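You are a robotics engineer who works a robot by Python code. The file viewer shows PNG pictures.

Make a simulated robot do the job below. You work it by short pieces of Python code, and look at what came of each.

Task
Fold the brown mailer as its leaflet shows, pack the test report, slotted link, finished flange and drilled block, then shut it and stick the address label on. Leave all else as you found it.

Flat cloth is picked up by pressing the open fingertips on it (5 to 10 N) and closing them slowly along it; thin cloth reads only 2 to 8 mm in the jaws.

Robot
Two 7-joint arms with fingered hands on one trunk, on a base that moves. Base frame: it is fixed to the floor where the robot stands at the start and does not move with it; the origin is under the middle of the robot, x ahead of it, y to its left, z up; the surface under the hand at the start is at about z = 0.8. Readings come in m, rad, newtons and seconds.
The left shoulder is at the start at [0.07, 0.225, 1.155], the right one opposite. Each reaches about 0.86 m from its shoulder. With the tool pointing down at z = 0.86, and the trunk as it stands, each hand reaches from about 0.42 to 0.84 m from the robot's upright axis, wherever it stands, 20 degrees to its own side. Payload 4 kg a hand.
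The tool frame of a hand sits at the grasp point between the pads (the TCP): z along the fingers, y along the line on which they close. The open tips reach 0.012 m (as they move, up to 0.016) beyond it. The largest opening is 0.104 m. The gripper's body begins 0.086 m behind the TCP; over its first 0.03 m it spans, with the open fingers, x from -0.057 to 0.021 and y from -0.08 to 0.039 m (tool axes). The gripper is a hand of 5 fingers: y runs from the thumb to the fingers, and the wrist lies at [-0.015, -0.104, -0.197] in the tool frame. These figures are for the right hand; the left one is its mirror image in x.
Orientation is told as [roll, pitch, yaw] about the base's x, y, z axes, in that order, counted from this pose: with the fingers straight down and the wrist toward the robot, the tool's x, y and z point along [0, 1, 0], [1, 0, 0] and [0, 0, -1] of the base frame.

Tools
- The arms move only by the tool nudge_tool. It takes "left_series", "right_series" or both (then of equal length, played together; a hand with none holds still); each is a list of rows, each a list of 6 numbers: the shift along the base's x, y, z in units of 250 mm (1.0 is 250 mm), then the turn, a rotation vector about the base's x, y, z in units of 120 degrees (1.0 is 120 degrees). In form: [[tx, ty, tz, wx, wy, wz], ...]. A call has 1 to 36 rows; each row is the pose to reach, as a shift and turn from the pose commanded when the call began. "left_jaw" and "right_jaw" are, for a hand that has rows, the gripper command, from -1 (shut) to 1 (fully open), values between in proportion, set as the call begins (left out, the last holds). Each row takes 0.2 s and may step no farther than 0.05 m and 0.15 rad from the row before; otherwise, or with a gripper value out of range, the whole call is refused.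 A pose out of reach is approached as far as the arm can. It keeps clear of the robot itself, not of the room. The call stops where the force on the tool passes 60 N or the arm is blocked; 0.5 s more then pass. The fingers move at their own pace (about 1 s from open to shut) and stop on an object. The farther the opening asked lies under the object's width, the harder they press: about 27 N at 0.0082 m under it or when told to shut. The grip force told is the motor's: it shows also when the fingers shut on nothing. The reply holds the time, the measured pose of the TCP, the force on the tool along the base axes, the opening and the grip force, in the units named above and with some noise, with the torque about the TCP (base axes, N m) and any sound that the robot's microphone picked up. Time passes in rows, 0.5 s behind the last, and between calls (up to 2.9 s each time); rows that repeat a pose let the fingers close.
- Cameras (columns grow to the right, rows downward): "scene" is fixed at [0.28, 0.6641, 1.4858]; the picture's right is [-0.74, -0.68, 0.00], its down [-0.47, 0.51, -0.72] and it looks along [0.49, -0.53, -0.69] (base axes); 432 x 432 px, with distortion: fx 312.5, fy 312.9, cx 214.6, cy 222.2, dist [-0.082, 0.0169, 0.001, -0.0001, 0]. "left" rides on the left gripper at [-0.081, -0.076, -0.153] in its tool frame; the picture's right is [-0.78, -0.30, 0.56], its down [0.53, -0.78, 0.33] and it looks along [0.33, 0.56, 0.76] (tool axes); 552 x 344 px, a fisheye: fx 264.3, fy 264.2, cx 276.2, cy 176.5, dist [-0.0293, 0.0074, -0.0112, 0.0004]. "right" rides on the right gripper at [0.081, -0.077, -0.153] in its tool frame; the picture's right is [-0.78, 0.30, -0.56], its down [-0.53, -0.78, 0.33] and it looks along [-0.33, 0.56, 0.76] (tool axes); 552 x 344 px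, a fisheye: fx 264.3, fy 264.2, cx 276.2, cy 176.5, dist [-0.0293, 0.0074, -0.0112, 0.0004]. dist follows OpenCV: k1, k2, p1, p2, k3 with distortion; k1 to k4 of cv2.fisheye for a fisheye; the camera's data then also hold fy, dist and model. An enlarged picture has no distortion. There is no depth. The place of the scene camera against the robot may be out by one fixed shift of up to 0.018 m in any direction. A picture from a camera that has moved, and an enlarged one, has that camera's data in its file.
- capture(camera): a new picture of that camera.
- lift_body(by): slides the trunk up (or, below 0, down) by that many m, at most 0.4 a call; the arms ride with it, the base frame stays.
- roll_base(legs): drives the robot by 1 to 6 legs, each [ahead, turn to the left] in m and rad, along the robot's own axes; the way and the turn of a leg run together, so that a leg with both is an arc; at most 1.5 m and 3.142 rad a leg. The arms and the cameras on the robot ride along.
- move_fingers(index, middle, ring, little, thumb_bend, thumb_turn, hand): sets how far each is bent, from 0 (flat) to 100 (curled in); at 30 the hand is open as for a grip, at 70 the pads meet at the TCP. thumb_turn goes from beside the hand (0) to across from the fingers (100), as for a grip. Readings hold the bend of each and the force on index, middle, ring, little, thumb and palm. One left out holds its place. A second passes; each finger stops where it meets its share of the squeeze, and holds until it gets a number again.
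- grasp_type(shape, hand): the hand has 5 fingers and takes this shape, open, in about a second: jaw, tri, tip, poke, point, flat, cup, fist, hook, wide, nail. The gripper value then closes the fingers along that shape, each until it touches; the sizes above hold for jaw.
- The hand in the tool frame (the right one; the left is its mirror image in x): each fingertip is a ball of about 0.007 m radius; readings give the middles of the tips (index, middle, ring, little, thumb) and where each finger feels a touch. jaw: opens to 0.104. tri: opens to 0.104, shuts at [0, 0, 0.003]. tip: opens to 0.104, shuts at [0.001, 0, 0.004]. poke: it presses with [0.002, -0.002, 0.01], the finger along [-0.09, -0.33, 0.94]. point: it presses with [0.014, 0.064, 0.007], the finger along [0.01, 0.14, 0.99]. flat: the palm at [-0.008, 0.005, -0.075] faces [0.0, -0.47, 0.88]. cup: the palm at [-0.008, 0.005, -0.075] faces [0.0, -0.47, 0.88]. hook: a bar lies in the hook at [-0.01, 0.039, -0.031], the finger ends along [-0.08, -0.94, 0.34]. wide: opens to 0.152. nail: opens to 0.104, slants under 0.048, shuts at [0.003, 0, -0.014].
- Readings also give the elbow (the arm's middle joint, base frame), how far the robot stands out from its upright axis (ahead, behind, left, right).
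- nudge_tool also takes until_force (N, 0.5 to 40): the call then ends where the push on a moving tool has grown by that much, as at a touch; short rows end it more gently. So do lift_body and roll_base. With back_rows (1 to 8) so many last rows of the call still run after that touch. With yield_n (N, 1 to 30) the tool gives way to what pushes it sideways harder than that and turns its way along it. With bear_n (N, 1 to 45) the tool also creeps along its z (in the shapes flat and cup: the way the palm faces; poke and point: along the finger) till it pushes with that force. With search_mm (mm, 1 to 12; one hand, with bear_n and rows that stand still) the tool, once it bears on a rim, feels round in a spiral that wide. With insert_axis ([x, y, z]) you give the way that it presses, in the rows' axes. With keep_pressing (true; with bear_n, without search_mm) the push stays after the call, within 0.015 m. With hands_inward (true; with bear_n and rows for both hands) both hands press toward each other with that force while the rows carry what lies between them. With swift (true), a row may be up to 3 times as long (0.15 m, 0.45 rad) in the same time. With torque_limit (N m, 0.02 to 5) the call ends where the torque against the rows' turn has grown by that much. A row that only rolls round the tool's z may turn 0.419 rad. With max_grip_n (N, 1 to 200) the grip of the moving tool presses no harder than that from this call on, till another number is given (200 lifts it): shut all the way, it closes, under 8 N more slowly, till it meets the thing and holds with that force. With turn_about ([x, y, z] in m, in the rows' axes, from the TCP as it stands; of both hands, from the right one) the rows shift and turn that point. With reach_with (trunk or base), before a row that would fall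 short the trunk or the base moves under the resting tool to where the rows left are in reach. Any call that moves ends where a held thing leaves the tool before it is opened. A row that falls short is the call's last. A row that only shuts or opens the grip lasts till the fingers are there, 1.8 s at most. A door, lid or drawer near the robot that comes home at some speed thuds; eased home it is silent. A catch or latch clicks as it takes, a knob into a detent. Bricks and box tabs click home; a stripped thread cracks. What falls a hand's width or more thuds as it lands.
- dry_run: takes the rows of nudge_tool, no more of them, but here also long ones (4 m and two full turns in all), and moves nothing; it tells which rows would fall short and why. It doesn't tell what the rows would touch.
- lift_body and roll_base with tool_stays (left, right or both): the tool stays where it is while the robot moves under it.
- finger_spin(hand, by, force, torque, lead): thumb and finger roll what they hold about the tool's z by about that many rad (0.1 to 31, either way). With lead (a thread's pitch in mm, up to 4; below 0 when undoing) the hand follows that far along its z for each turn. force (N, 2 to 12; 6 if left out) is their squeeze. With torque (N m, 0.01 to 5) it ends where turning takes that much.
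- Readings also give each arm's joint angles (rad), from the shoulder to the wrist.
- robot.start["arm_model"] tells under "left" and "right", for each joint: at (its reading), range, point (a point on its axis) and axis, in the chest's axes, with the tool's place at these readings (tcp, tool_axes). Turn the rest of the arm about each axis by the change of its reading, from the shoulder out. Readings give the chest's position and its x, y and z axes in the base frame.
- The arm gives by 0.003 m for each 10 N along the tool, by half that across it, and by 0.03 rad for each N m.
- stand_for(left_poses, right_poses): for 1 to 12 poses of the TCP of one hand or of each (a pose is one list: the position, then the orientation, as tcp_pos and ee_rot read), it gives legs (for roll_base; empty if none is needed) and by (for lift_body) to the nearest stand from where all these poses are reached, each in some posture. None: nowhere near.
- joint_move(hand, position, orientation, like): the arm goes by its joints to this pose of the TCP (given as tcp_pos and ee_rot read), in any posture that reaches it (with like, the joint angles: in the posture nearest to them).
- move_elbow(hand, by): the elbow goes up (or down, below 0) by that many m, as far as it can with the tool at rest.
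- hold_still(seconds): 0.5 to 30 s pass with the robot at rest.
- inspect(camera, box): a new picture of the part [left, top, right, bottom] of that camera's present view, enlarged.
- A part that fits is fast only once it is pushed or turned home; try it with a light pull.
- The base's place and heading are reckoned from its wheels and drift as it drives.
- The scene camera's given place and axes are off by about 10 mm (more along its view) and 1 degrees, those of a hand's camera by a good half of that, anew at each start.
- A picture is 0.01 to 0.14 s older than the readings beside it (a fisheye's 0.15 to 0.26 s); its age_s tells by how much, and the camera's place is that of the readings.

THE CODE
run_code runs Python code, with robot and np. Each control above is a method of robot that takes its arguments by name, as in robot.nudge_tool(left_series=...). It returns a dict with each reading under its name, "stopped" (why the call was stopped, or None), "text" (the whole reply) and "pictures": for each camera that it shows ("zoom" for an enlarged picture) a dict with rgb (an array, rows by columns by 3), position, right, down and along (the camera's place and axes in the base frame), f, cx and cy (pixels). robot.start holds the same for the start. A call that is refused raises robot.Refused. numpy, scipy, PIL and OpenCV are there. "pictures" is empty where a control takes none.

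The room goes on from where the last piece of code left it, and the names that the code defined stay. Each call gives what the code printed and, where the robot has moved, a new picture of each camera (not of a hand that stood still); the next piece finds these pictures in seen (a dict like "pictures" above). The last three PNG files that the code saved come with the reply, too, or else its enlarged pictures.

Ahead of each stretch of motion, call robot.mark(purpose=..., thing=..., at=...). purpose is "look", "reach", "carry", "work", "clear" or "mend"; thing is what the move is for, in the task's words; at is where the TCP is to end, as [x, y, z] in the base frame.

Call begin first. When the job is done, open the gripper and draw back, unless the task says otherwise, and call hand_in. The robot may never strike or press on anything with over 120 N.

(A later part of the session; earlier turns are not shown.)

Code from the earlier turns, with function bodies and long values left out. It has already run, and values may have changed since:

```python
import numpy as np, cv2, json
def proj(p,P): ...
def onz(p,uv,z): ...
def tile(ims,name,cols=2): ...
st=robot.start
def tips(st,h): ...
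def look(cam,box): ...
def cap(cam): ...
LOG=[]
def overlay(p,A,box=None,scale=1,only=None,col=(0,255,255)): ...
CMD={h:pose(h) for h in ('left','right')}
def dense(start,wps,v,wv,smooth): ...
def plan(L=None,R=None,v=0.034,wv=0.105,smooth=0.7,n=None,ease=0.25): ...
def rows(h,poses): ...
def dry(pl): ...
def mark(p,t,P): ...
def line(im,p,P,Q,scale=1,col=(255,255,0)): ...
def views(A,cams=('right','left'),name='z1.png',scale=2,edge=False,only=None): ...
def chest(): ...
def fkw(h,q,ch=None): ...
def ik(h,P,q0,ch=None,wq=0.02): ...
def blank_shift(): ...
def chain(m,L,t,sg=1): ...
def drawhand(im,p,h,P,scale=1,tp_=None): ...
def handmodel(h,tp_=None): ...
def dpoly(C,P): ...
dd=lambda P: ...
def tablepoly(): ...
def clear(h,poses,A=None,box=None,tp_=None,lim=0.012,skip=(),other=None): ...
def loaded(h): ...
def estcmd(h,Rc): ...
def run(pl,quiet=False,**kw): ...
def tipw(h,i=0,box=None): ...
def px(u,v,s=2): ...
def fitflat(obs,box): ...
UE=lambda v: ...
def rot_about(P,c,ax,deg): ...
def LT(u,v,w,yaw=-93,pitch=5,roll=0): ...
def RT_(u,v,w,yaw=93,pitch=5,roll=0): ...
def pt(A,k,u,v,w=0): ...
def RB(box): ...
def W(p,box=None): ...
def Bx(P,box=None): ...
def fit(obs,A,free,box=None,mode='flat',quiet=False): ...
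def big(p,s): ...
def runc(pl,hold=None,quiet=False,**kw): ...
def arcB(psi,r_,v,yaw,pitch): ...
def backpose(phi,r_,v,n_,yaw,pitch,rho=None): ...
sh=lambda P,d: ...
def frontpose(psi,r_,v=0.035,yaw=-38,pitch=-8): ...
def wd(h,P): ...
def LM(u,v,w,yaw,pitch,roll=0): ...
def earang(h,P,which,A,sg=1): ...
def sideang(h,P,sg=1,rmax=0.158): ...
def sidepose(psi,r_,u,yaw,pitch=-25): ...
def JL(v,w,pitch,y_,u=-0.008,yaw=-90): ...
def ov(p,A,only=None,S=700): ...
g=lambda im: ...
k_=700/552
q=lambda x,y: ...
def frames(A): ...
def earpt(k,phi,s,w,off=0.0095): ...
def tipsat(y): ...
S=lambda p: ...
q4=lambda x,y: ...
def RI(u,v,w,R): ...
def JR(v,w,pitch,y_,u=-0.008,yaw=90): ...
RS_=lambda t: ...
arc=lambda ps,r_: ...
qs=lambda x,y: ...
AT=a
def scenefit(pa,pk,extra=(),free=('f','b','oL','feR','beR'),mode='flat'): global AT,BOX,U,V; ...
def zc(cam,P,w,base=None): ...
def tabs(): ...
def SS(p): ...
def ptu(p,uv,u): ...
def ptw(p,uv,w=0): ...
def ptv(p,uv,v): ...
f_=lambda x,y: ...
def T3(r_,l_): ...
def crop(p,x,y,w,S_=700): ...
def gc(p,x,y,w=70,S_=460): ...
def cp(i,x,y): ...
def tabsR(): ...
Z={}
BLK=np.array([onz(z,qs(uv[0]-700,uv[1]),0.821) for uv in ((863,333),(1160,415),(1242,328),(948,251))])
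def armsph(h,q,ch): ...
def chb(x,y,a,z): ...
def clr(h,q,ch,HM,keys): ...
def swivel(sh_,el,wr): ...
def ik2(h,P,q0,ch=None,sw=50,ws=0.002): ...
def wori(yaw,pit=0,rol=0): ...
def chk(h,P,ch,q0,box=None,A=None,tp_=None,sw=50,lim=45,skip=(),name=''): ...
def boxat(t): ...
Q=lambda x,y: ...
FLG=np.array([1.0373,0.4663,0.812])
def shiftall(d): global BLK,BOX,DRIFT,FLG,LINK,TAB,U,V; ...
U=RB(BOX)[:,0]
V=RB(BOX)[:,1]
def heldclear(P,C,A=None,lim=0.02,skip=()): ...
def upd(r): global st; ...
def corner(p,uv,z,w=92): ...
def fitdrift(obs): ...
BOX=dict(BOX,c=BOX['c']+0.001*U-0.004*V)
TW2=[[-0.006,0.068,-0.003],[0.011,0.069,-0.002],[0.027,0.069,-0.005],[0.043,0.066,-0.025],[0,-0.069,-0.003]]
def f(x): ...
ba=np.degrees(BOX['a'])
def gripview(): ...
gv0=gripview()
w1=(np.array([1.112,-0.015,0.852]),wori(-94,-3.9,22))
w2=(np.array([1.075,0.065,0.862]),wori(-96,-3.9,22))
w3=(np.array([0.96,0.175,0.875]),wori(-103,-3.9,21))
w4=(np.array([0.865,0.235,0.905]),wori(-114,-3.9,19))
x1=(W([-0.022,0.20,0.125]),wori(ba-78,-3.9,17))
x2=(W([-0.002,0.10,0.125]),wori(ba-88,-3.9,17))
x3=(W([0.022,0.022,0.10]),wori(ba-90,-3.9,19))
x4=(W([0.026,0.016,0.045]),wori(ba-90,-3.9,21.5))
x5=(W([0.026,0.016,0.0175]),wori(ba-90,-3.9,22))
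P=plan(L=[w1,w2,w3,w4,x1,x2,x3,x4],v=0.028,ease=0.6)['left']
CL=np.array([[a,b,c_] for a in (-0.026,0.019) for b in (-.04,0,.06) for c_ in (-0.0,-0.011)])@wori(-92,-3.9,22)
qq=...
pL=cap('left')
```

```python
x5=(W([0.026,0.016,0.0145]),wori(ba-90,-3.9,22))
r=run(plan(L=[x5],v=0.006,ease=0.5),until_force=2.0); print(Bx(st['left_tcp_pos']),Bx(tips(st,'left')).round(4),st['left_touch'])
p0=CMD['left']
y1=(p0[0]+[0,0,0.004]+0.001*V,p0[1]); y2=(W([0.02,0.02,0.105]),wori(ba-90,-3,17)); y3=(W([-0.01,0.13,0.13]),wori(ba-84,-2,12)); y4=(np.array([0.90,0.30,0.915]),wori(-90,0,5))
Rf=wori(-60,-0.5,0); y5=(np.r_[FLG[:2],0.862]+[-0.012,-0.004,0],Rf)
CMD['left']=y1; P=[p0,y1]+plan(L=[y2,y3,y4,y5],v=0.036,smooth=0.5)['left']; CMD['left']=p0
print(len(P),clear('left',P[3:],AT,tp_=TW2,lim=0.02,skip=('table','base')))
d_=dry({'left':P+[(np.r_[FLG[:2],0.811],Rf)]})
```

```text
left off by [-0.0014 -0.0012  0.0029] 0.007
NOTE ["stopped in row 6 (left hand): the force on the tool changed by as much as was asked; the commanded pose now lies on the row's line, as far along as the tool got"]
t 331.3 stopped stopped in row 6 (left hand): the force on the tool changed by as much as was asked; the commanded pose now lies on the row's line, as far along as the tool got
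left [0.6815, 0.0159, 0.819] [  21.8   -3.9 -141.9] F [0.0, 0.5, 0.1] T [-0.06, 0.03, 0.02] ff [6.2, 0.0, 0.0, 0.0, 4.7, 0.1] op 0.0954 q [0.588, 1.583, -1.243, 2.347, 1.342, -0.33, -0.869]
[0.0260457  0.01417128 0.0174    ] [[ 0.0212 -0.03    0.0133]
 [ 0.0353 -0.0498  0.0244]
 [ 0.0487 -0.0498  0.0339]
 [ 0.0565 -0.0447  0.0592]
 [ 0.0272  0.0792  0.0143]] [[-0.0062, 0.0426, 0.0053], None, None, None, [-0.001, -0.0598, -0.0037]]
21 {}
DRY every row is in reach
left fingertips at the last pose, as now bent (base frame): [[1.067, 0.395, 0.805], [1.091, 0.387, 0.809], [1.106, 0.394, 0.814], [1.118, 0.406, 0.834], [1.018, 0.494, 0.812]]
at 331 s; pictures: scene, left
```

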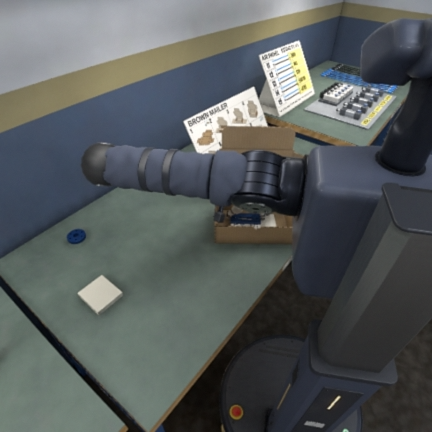

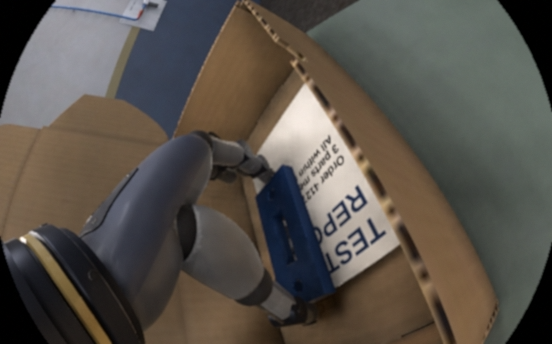

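```python
mark('clear','slotted link',y2[0])
r=run({'left':P[:6]},left_jaw=0.62,quiet=True) if False else None
mark('reach','finished flange',np.r_[FLG[:2],0.811])
r=runc({'left':P},left_jaw=0.62); print(st['left_elbow'])
r=upd(robot.grasp_type(shape='tri',hand='left')); print(st['left_fingertips'])
pL=cap('left'); Z['a']=zc('left',FLG,120,pL); im=SS(Z['a']).copy()
for a in np.linspace(0,2*np.pi,24): cv2.circle(im,tuple(int(a) for a in (proj(Z['a'],FLG+[0.029*np.cos(a),0.029*np.sin(a),0])+.5)*k_-.5),2,(255,0,0),1)
tile([im,SS(zc('scene',W([0,0,0.03]),100))],'a.png',2)
```

```text
t 336.8 stopped None
left [1.0375, 0.4334, 0.8618] [  0.   -0.3 -60.3] F [0.3, 0.0, 0.2] T [0.05, 0.0, 0.02] ff [0.0, 0.0, 0.0, 0.1, 0.0, 0.1] op 0.123 q [1.501, 2.107, -1.904, 1.133, 2.452, -0.97, -1.333]
right [0.0317, -0.1863, 0.9715] [  0.2  -4.6 -22.6] F [0.2, -0.9, 1.0] T [0.03, 0.03, 0.02] ff [0.0, 0.1, 0.0, 0.1, 0.0, 0.0] op 0.0584 q [1.124, 2.55, -1.477, 2.356, -0.663, 0.833, 1.864]
[0.703, 0.5236, 1.1569]
[[-0.0095, 0.0591, 0.0031], [0.0084, 0.0592, 0.0041], [0.025, -0.0075, -0.0517], [0.0352, -0.0092, -0.057], [-0.0005, -0.0586, 0.0007]]
at 339 s; pictures: scene, left, a.png
```

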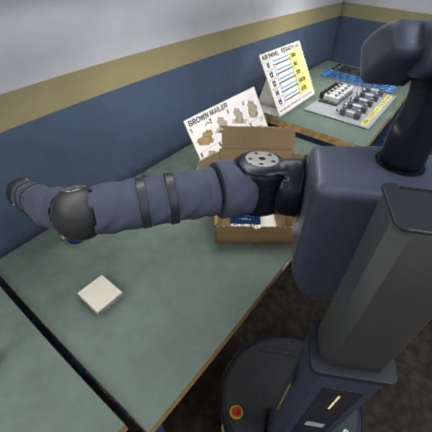

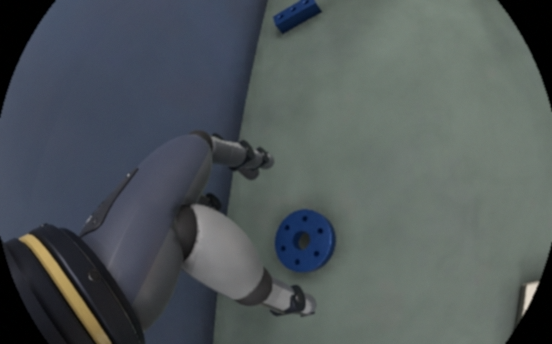

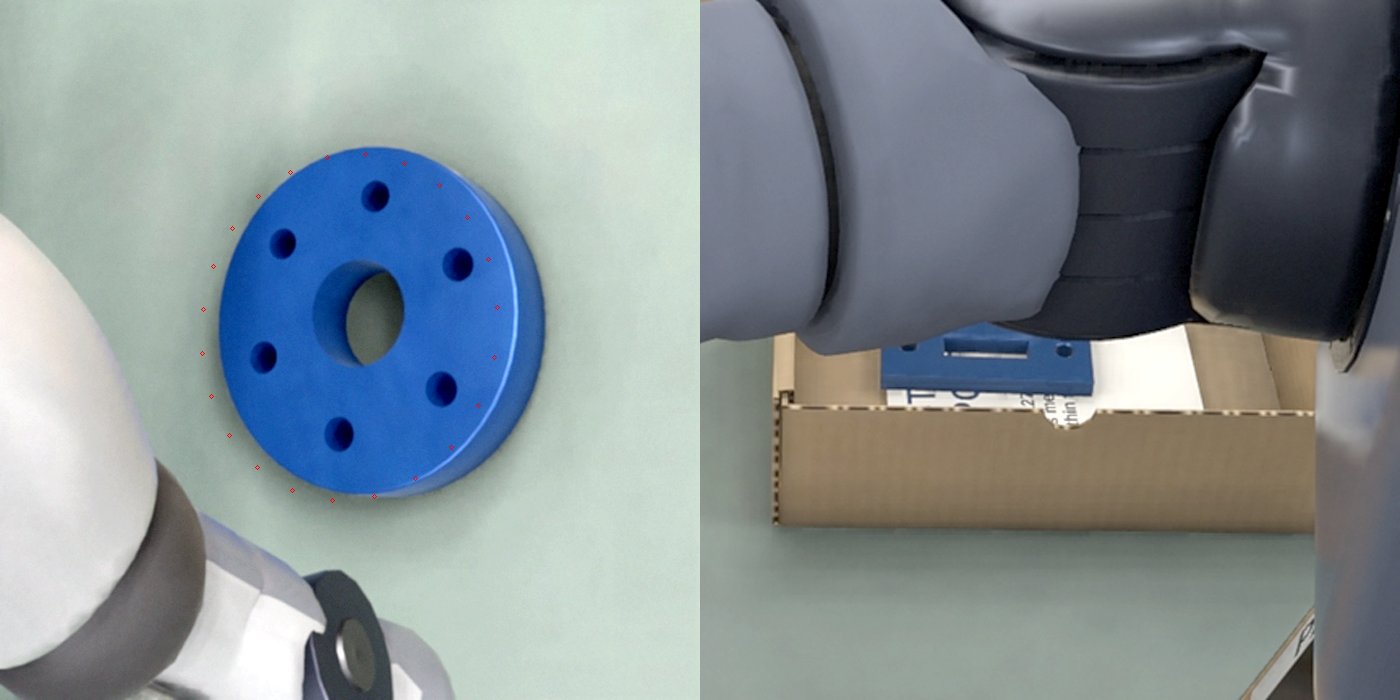

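```python
H=np.array([onz(Z['a'],q(*uv),0.812) for uv in ((375,196),(457,264),(441,388),(339,434),(263,357),(283,243))]); print(H.mean(0)-FLG,np.linalg.norm(H-H.mean(0),axis=1).round(4))
FLG=H.mean(0)
Rf=wori(-60,-1.0,0); Gf=(np.r_[FLG[:2],0.8115],Rf)
r=run(plan(L=[(Gf[0]+[0,0,0.022],Rf),Gf],v=0.013,ease=0.6),left_jaw=0.55); print(tips(st,'left').round(4))
r=run({'left':[CMD['left']]},left_jaw=-1,max_grip_n=9); print(st['left_fingertips'],st['left_touch'],tips(st,'left').round(4),st['left_gripper_force'])
def gripview(): return [SS(look('left',[235,140,327,232])),SS(look('left',[245,215,337,307]))]
gv0=gripview(); tile(gv0,'a.png',2)
```

```text
[-3.23437380e-03 -1.57788833e-03  2.22044605e-16] [0.0201 0.02   0.02   0.0202 0.0201 0.02  ]
t 342.5 stopped None
left [1.0465, 0.4353, 0.813] [  0.5  -0.8 -60.4] F [0.5, -0.1, 0.9] T [0.02, -0.02, 0.02] ff [0.0, 0.1, 0.0, 0.0, 0.1, 0.0] op 0.0788 q [1.747, 2.065, -2.117, 1.007, 2.419, -0.965, -1.412]
[[1.0625 0.3903 0.8093]
 [1.0777 0.3995 0.81  ]
 [1.0641 0.454  0.8687]
 [1.0728 0.4609 0.8747]
 [1.0249 0.4735 0.809 ]]
t 344.2 stopped None
left [1.0465, 0.4355, 0.8129] [  0.3  -0.7 -60.3] F [0.4, -0.1, 1.3] T [0.01, 0.01, 0.01] ff [1.2, 1.4, 0.1, 0.0, 3.6, 0.1] op 0.0509 q [1.747, 2.066, -2.117, 1.007, 2.419, -0.965, -1.412]
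[[-0.0093, 0.0307, 0.0038], [0.0096, 0.031, 0.0041], [0.025, -0.0068, -0.0556], [0.036, -0.0084, -0.0615], [-0.0003, -0.0357, 0.0029]] [[-0.0083, 0.0249, 0.0038], [0.0059, 0.0271, 0.0042], None, None, [-0.001, -0.0318, 0.0045]] [[1.0537 0.4042 0.8094]
 [1.0702 0.4133 0.8093]
 [1.0642 0.4542 0.8686]
 [1.0729 0.4611 0.8745]
 [1.0286 0.4663 0.8095]] 9.1
at 344 s; pictures: scene, left, a.png
```

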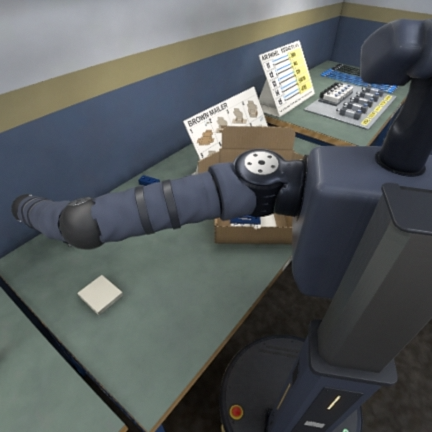

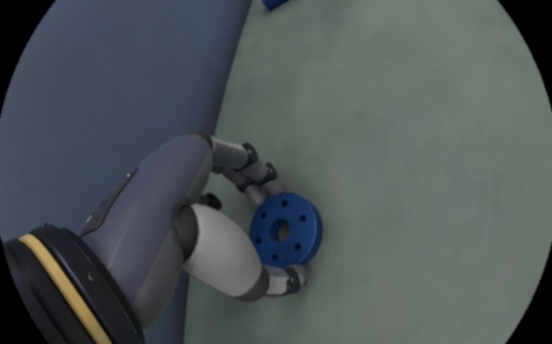

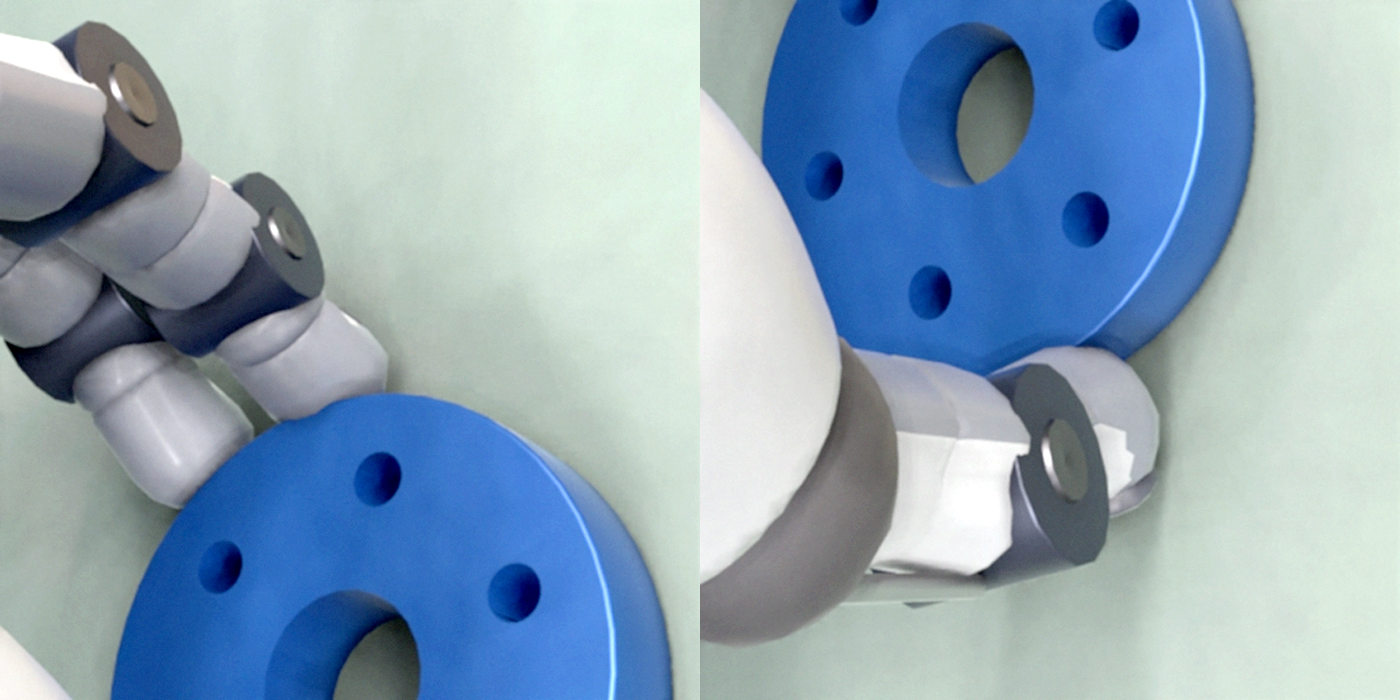

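```python
G0=CMD['left']
w0=sh(G0,np.array([-0.004,-0.003,0.012])); w1=(np.array([0.96,0.365,0.838]),wori(-76,-1,0))
mark('carry','finished flange',W([-0.032,0.04,0.018]))
r=run(plan(L=[w0,w1],v=0.022,ease=0.7)); print(st['left_fingertips'],st['left_touch'],st['left_gripper_force'])
tile(gv0+gripview(),'a.png',2)
w2=(np.array([0.84,0.27,0.885]),wori(-104,-1,0))
x1=(W([-0.04,0.19,0.118]),wori(ba-78,-1,0)); x2=(W([-0.033,0.085,0.115]),wori(ba-87,-1,0)); x3=(W([-0.031,0.04,0.085]),wori(ba-89,-1,0)); x4=(W([-0.031,0.036,0.036]),wori(ba-89,-1,0)); x5=(W([-0.031,0.036,0.0145]),wori(ba-89,-1,0))
P=plan(L=[w2,x1,x2,x3,x4],v=0.03,ease=0.6)['left']; print(len(P))
CF=np.array([[0.029*np.cos(a),0.029*np.sin(a)-0.002,z_] for a in np.linspace(0,6.28,12) for z_ in (0.001,0.013)])
print(heldclear(P+[x5],CF,lim=0.025,skip=('base',)),clear('left',P+[x5],AT,lim=0.025,skip=('table','base')))
dry({'left':P+[x5]})
```

```text
t 346.0 stopped None
left [0.9614, 0.3649, 0.8394] [  0.3  -0.7 -76.3] F [0.8, 0.1, -0.8] T [-0.02, 0.0, 0.02] ff [4.2, 4.5, 0.0, 0.0, 8.6, 0.1] op 0.0481 q [1.538, 2.224, -1.934, 1.501, 2.323, -0.927, -1.377]
[[-0.0093, 0.03, 0.0041], [0.0093, 0.0298, 0.0037], [0.0254, -0.0038, -0.0652], [0.0374, -0.0045, -0.0702], [-0.0003, -0.0358, 0.0031]] [[-0.0088, 0.025, 0.0042], [0.0061, 0.0253, 0.0043], None, None, [-0.001, -0.0297, 0.0032]] 9.5
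17
{'oL': (np.float64(23.6), 11), 'sL': (np.float64(21.2), 12), 'iL': (np.float64(21.2), 12), 'f': (np.float64(21.0), 17)} {'feL': (np.float64(21.8), 'thumb3', 12), 'oL': (np.float64(21.7), 'thumb3', 12), 'sL': (np.float64(18.1), 'thumb3', 12), 'iL': (np.float64(18.1), 'thumb3', 12)}
DRY every row is in reach
left fingertips at the last pose, as now bent (base frame): [[0.634, 0.062, 0.812], [0.646, 0.048, 0.812], [0.683, 0.059, 0.88], [0.691, 0.05, 0.886], [0.69, 0.097, 0.812]]
at 346 s; pictures: scene, left, a.png
```

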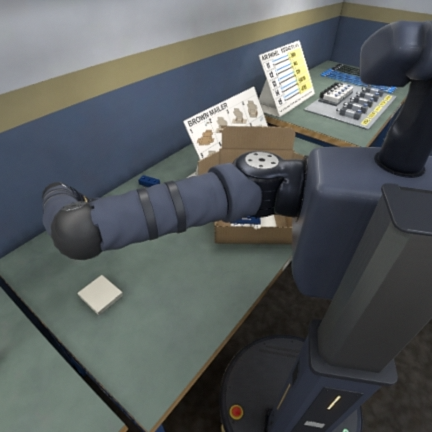

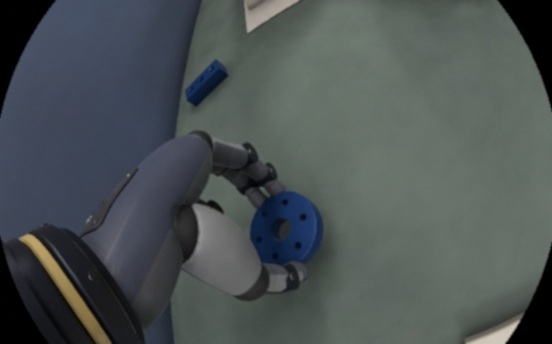

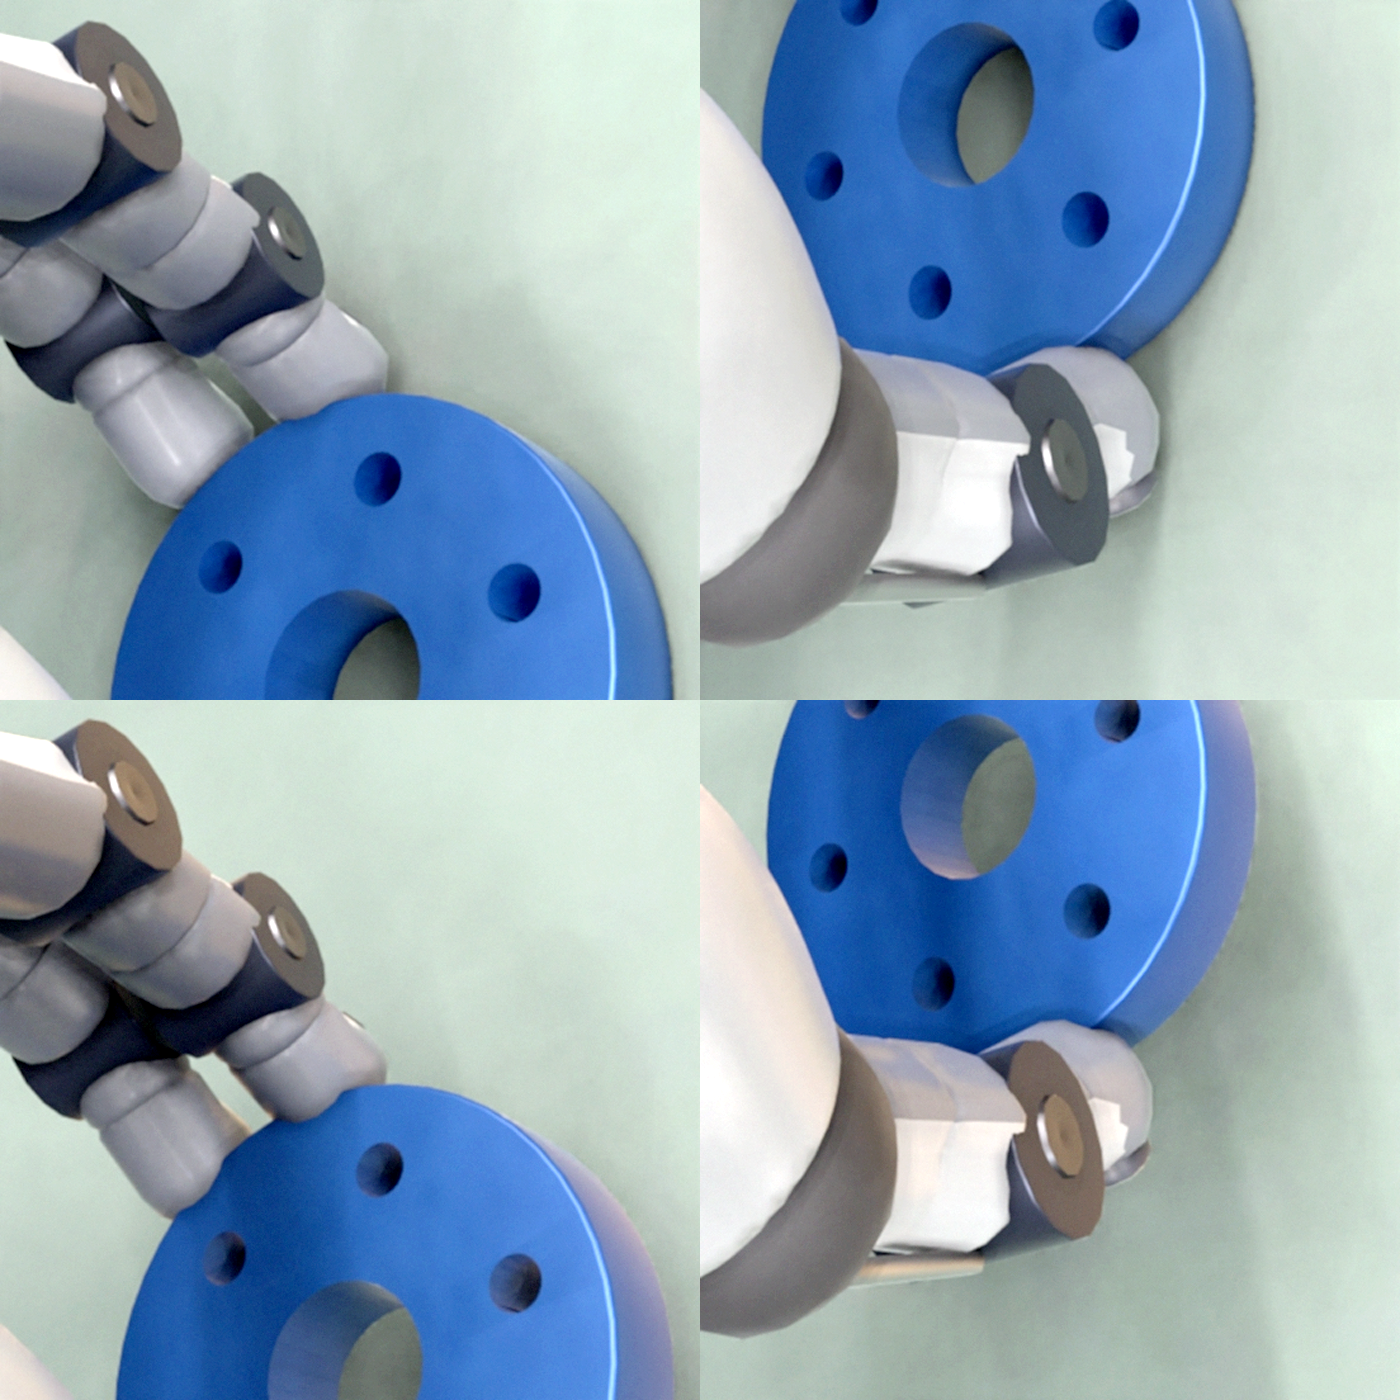

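```python
P=[(p-0.002*U*min(1,i/10),R) for i,(p,R) in enumerate(P)]; x5=(W([-0.033,0.036,0.0145]),x5[1])
r=run({'left':P}); print(st['left_touch'],st['left_elbow'])
if not r['stopped']:
    r=run(plan(L=[x5],v=0.005,ease=0.3),until_force=2.0); print(Bx(st['left_tcp_pos']),Bx(tips(st,'left')).round(4),st['left_touch'])
pL=cap('left'); tile([overlay(pL,AT,scale=2)],'a.png',1)
```

```text
left off by [0.0035 0.0002 0.0002] 0.006
t 349.8 stopped None
left [0.6642, 0.0755, 0.8378] [   0.3   -0.9 -139.6] F [0.4, -0.3, -0.6] T [-0.01, -0.02, 0.01] ff [4.2, 4.2, 0.0, 0.0, 8.6, 0.0] op 0.0482 q [1.183, 1.649, -1.707, 2.356, 1.775, -0.702, -0.96]
[[-0.0073, 0.0252, 0.0037], [0.0065, 0.0261, 0.0039], None, None, [-0.001, -0.0297, 0.0038]] [0.8095, 0.4165, 1.1559]
left off by [0.0013 0.0018 0.0045] 0.006
NOTE ["stopped in row 5 (left hand): the force on the tool changed by as much as was asked; the commanded pose now lies on the row's line, as far along as the tool got"]
t 351.4 stopped stopped in row 5 (left hand): the force on the tool changed by as much as was asked; the commanded pose now lies on the row's line, as far along as the tool got
left [0.662, 0.0771, 0.8206] [   0.3   -0.9 -139.6] F [-0.7, -0.7, -0.3] T [0.01, 0.0, 0.0] ff [4.1, 4.8, 0.0, 0.0, 8.9, 0.0] op 0.0483 q [1.147, 1.621, -1.731, 2.334, 1.74, -0.653, -0.967]
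[-0.03354669  0.03813871  0.019     ] [[-0.0424  0.0079  0.0153]
 [-0.0239  0.009   0.0153]
 [-0.0085  0.0433  0.0843]
 [ 0.0034  0.0442  0.0893]
 [-0.0344  0.0739  0.0154]] [[-0.0075, 0.0245, 0.0036], [0.0062, 0.0244, 0.0035], None, None, [-0.0001, -0.03, 0.0032]]
at 351 s; pictures: scene, left, a.png
```

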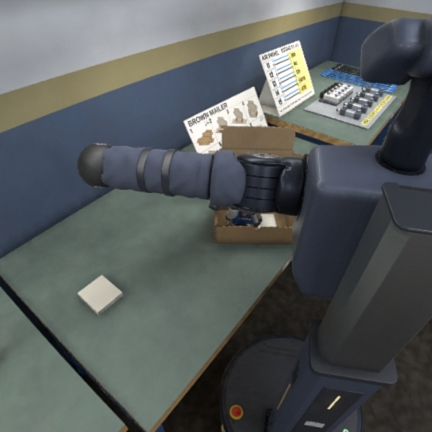

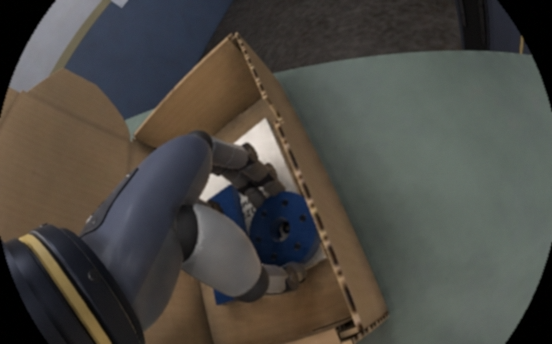

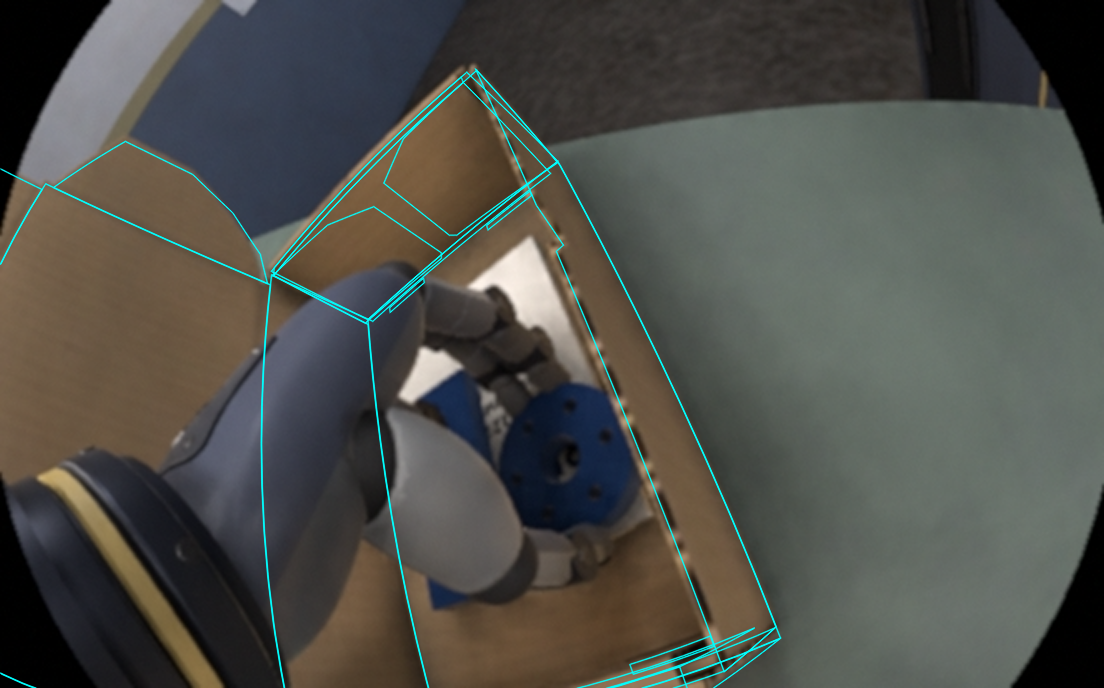

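```python
p0=CMD['left']; bc=BLK.mean(0); bang=np.degrees(np.arctan2(*((BLK[0]+BLK[3]-BLK[1]-BLK[2])[[1,0]]))); print(bc,bang)
Rb_=wori(bang-90,-0.5,0)
y1=(p0[0]+[0,0,0.004],p0[1]); y2=(W([-0.03,0.045,0.108]),wori(ba-88,-1,0)); y3=(W([-0.03,0.16,0.122]),wori(ba-76,-1,0)); y4=(np.array([0.90,0.215,0.895]),wori(-100,0,0)); y5=(np.r_[bc[:2],0.862]+[-0.016,0.006,0],Rb_)
CMD['left']=y1; P=[p0,y1]+plan(L=[y2,y3,y4,y5],v=0.036,smooth=0.5)['left']; CMD['left']=p0
TT=[[-0.009,0.046,0.004],[0.009,0.046,0.004],[0.025,-0.007,-0.056],[0.036,-0.008,-0.062],[0,-0.046,0.003]]
print(len(P),clear('left',P[3:],AT,tp_=TT,lim=0.025,skip=('table','base')))
d_=dry({'left':P+[(np.r_[bc[:2],0.814],Rb_)]})
mark('reach','drilled block',np.r_[bc[:2],0.814])
r=runc({'left':P},left_jaw=0.4); print(st['left_elbow'])
pL=cap('left'); Z['a']=zc('left',bc,130,pL); im=SS(Z['a']).copy()
for P_ in BLK: cv2.circle(im,tuple(int(a) for a in (proj(Z['a'],P_)+.5)*k_-.5),4,(255,0,0),1)
tile([im,SS(zc('scene',W([0,0,0.03]),100))],'a.png',2)
```

```text
[1.0872122 0.0947737 0.821    ] 17.267620587910702
18 {'feL': (np.float64(23.3), 'thumb3', 0), 'sL': (np.float64(18.8), 'thumb3', 0), 'iL': (np.float64(18.8), 'thumb3', 0)}
DRY every row is in reach
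left fingertips at the last pose, as now bent (base frame): [[1.087, 0.062, 0.809], [1.104, 0.069, 0.809], [1.11, 0.105, 0.878], [1.121, 0.11, 0.884], [1.077, 0.127, 0.81]]
left off by [ 0.0005 -0.0017 -0.003 ] 0.006
t 357.0 stopped None
left [1.0717, 0.0991, 0.859] [  0.1  -0.3 -73.1] F [-0.5, -0.1, 0.4] T [-0.01, -0.01, -0.01] ff [0.1, 0.0, 0.1, 0.1, 0.0, 0.1] op 0.0729 q [1.295, 1.557, -1.628, 1.258, 2.157, -0.733, -0.815]
right [0.0317, -0.185, 0.9726] [  0.2  -4.7 -22.7] F [0.3, -0.6, 0.6] T [0.01, 0.0, 0.04] ff [0.0, 0.0, 0.0, 0.1, 0.0, 0.1] op 0.0584 q [1.126, 2.545, -1.491, 2.358, -0.67, 0.822, 1.861]
[0.8226, 0.392, 1.1475]
at 357 s; pictures: scene, left, a.png
```

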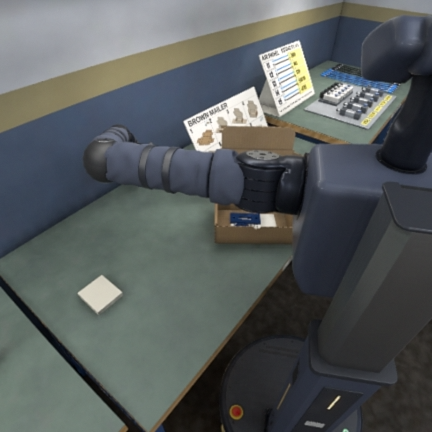

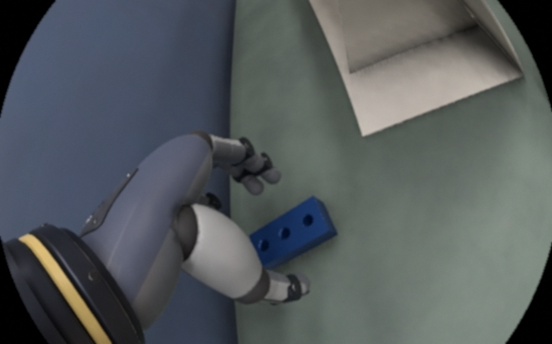

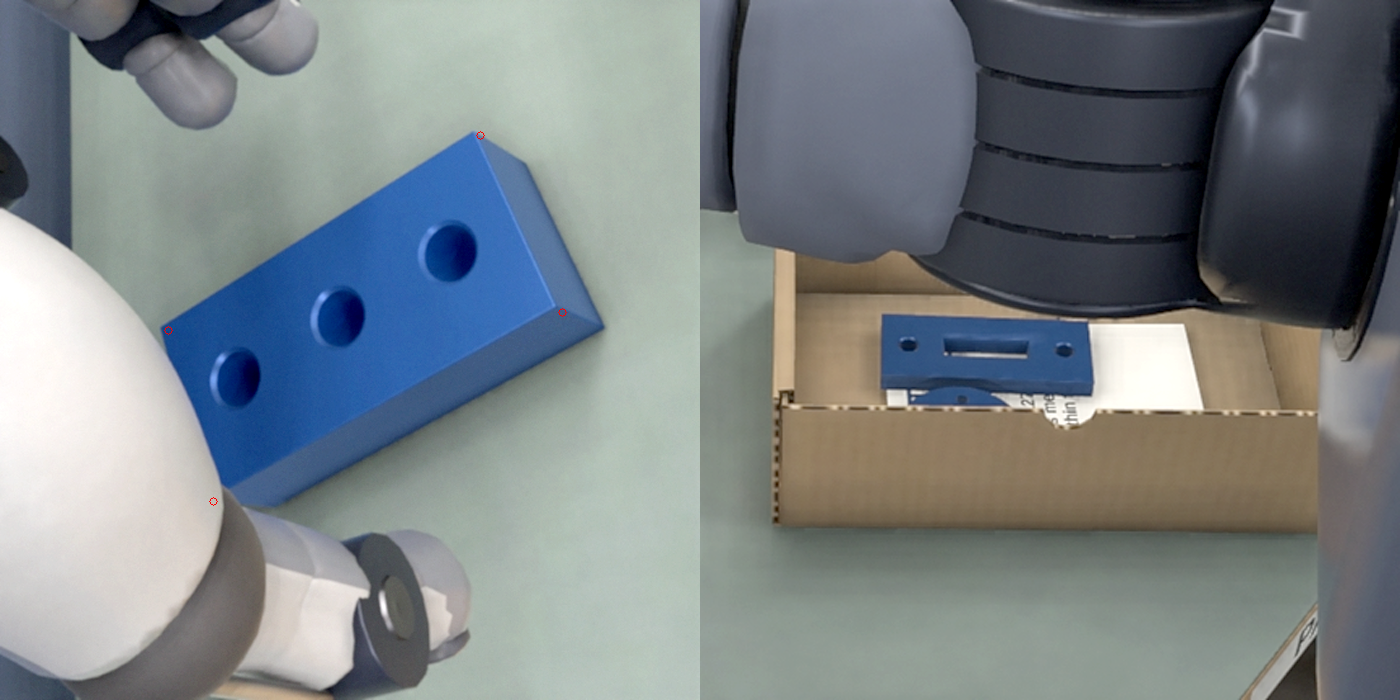

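```python
B3=np.array([onz(Z['a'],q(*uv),0.821) for uv in ((554,306),(474,131),(162,327))]); bc2=(B3[0]+B3[2])/2; print(bc2-bc)
Rb_=wori(bang-90,-5,0); Gb=(np.r_[bc2[:2],0.8140],Rb_)
r=run(plan(L=[(Gb[0]+[-0.002,0.001,0.025],wori(bang-90,-3,0)),Gb],v=0.014,ease=0.6),left_jaw=0.2); print(tips(st,'left').round(4))
r=run({'left':[CMD['left']]},left_jaw=-1,max_grip_n=12); print(st['left_fingertips'],st['left_touch'],st['left_gripper_force'])
G0=CMD['left']
w0=sh(G0,np.array([-0.003,0.002,0.02])); w1=(np.array([1.0,0.165,0.865]),wori(-84,-5,0)); w2=(np.array([0.87,0.225,0.905]),wori(-108,-5,0))
x1=(W([-0.03,0.18,0.125]),wori(ba-80,-5,0)); x2=(W([-0.02,0.04,0.118]),wori(ba-88,-5,0)); x3=(W([-0.018,-0.043,0.088]),wori(ba-89,-5,0)); x4=(W([-0.018,-0.049,0.036]),wori(ba-89,-5,0)); x5=(W([-0.018,-0.049,0.017]),wori(ba-89,-5,0))
P=plan(L=[w0,w1,w2,x1,x2,x3,x4],v=0.03,ease=0.6)['left']; print(len(P))
CB=np.array([[a,b,z_] for a in (-.0375,0,.0375) for b in (-.018,.018) for z_ in (-0.007,0.014)])
print(heldclear(P+[x5],CB,lim=0.025,skip=('base','block')),clear('left',P+[x5],AT,lim=0.025,skip=('table','base','block')))
dry({'left':P+[x5]})
```

```text
[ 1.28755250e-03 -9.22368333e-04  1.11022302e-16]
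t 358.3 stopped None
left [1.088, 0.0943, 0.8169] [ -0.1  -4.7 -72.4] F [-0.8, -0.1, -0.6] T [-0.01, 0.0, -0.01] ff [0.0, 0.1, 0.0, 0.0, 0.0, 0.0] op 0.0625 q [1.168, 1.478, -1.656, 1.122, 2.485, -0.614, -1.107]
[[1.091  0.055  0.8163]
 [1.1083 0.0606 0.8153]
 [1.1083 0.1126 0.8713]
 [1.1181 0.1176 0.8783]
 [1.0768 0.1322 0.8104]]
t 360.4 stopped None
left [1.0881, 0.094, 0.8167] [ -0.1  -4.7 -72.4] F [-0.8, -1.2, -0.6] T [-0.03, 0.03, 0.02] ff [6.2, 5.5, 0.1, 0.1, 11.4, 0.0] op 0.0281 q [1.166, 1.477, -1.656, 1.121, 2.485, -0.614, -1.107]
[[-0.0087, 0.0195, 0.0043], [0.0091, 0.0197, 0.0044], [0.025, -0.0074, -0.0606], [0.0359, -0.0084, -0.0667], [0.0003, -0.0251, 0.0029]] [[-0.0082, 0.0144, 0.0029], [0.0089, 0.0154, 0.0026], None, None, [0.0002, -0.02, 0.0037]] 11.4
23
{'f': (np.float64(24.3), 23)} {'sR': (np.float64(19.6), 'middle1', 22), 'iR': (np.float64(19.6), 'middle1', 23), 'feR': (np.float64(22.3), 'middle1', 23)}
DRY every row is in reach
left fingertips at the last pose, as now bent (base frame): [[0.583, 0.003, 0.816], [0.595, -0.01, 0.816], [0.631, -0.001, 0.878], [0.639, -0.009, 0.884], [0.623, 0.026, 0.812]]
at 360 s; pictures: scene, left
```

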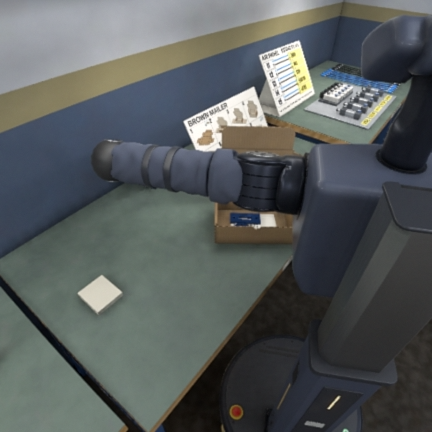

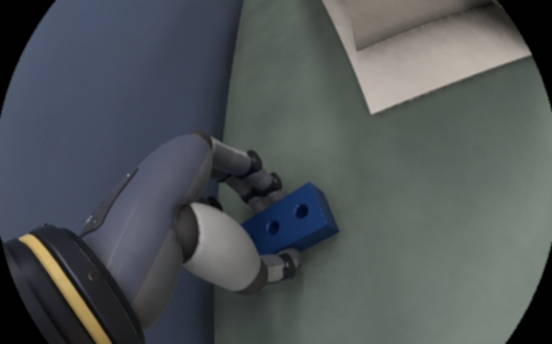

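```python
n=len(P); P=[(p-0.005*V*max(0,(i-(n-8))/7),R) for i,(p,R) in enumerate(P)]; x5=(W([-0.018,-0.054,0.017]),x5[1])
mark('carry','drilled block',x5[0]+[0,0,0.005])
r=run({'left':P}); print(st['left_touch'],st['left_elbow'])
if not r['stopped']:
    r=run(plan(L=[x5],v=0.005,ease=0.3),until_force=2.0); print(Bx(st['left_tcp_pos']),Bx(tips(st,'left')).round(4),st['left_touch'])
pL=cap('left'); tile([overlay(pL,AT,scale=2)],'a.png',1)
def mf(t0,t1):
    a=np.array([l['left_ft_force'] for l in LOG if t0<=l['time']<=t1]); return a.mean(0).round(2),len(a)
print(mf(321,330),mf(345,350),mf(363,366))
```

```text
t 365.4 stopped None
left [0.5994, 0.0047, 0.8376] [  -0.2   -5.2 -139.5] F [0.7, 0.9, -1.2] T [0.02, 0.01, -0.02] ff [5.9, 5.1, 0.0, 0.1, 11.2, 0.0] op 0.028 q [0.988, 1.363, -1.485, 2.365, 1.506, -0.649, -0.548]
[[-0.0094, 0.0148, 0.0041], [0.0096, 0.0151, 0.0031], None, None, [0.0004, -0.0198, 0.0031]] [0.8389, 0.3367, 1.11]
left off by [-0.0001 -0.      0.0058] 0.005
NOTE ["stopped in row 4 (left hand): the force on the tool changed by as much as was asked; the commanded pose now lies on the row's line, as far along as the tool got"]
t 366.8 stopped stopped in row 4 (left hand): the force on the tool changed by as much as was asked; the commanded pose now lies on the row's line, as far along as the tool got
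left [0.6008, 0.0064, 0.8244] [  -0.3   -5.1 -139.4] F [0.7, -0.3, 0.3] T [0.05, 0.02, 0.05] ff [6.1, 5.4, 0.0, 0.0, 11.5, 0.0] op 0.0279 q [0.96, 1.351, -1.497, 2.342, 1.482, -0.625, -0.56]
[-0.01805404 -0.05407792  0.0228    ] [[-0.027  -0.0732  0.0207]
 [-0.0086 -0.0739  0.0201]
 [ 0.007  -0.0427  0.0871]
 [ 0.0188 -0.0411  0.0933]
 [-0.0182 -0.0293  0.0177]] [[-0.0095, 0.0152, 0.004], [0.0094, 0.0152, 0.0034], None, None, [-0.001, -0.021, 0.003]]
(array([ 0.13,  0.03, -0.23]), 3) (array([ 0.6, -0.1, -0.7]), 2) (array([ 0.7,  0.9, -1.2]), 1)
at 367 s; pictures: scene, left, a.png
```

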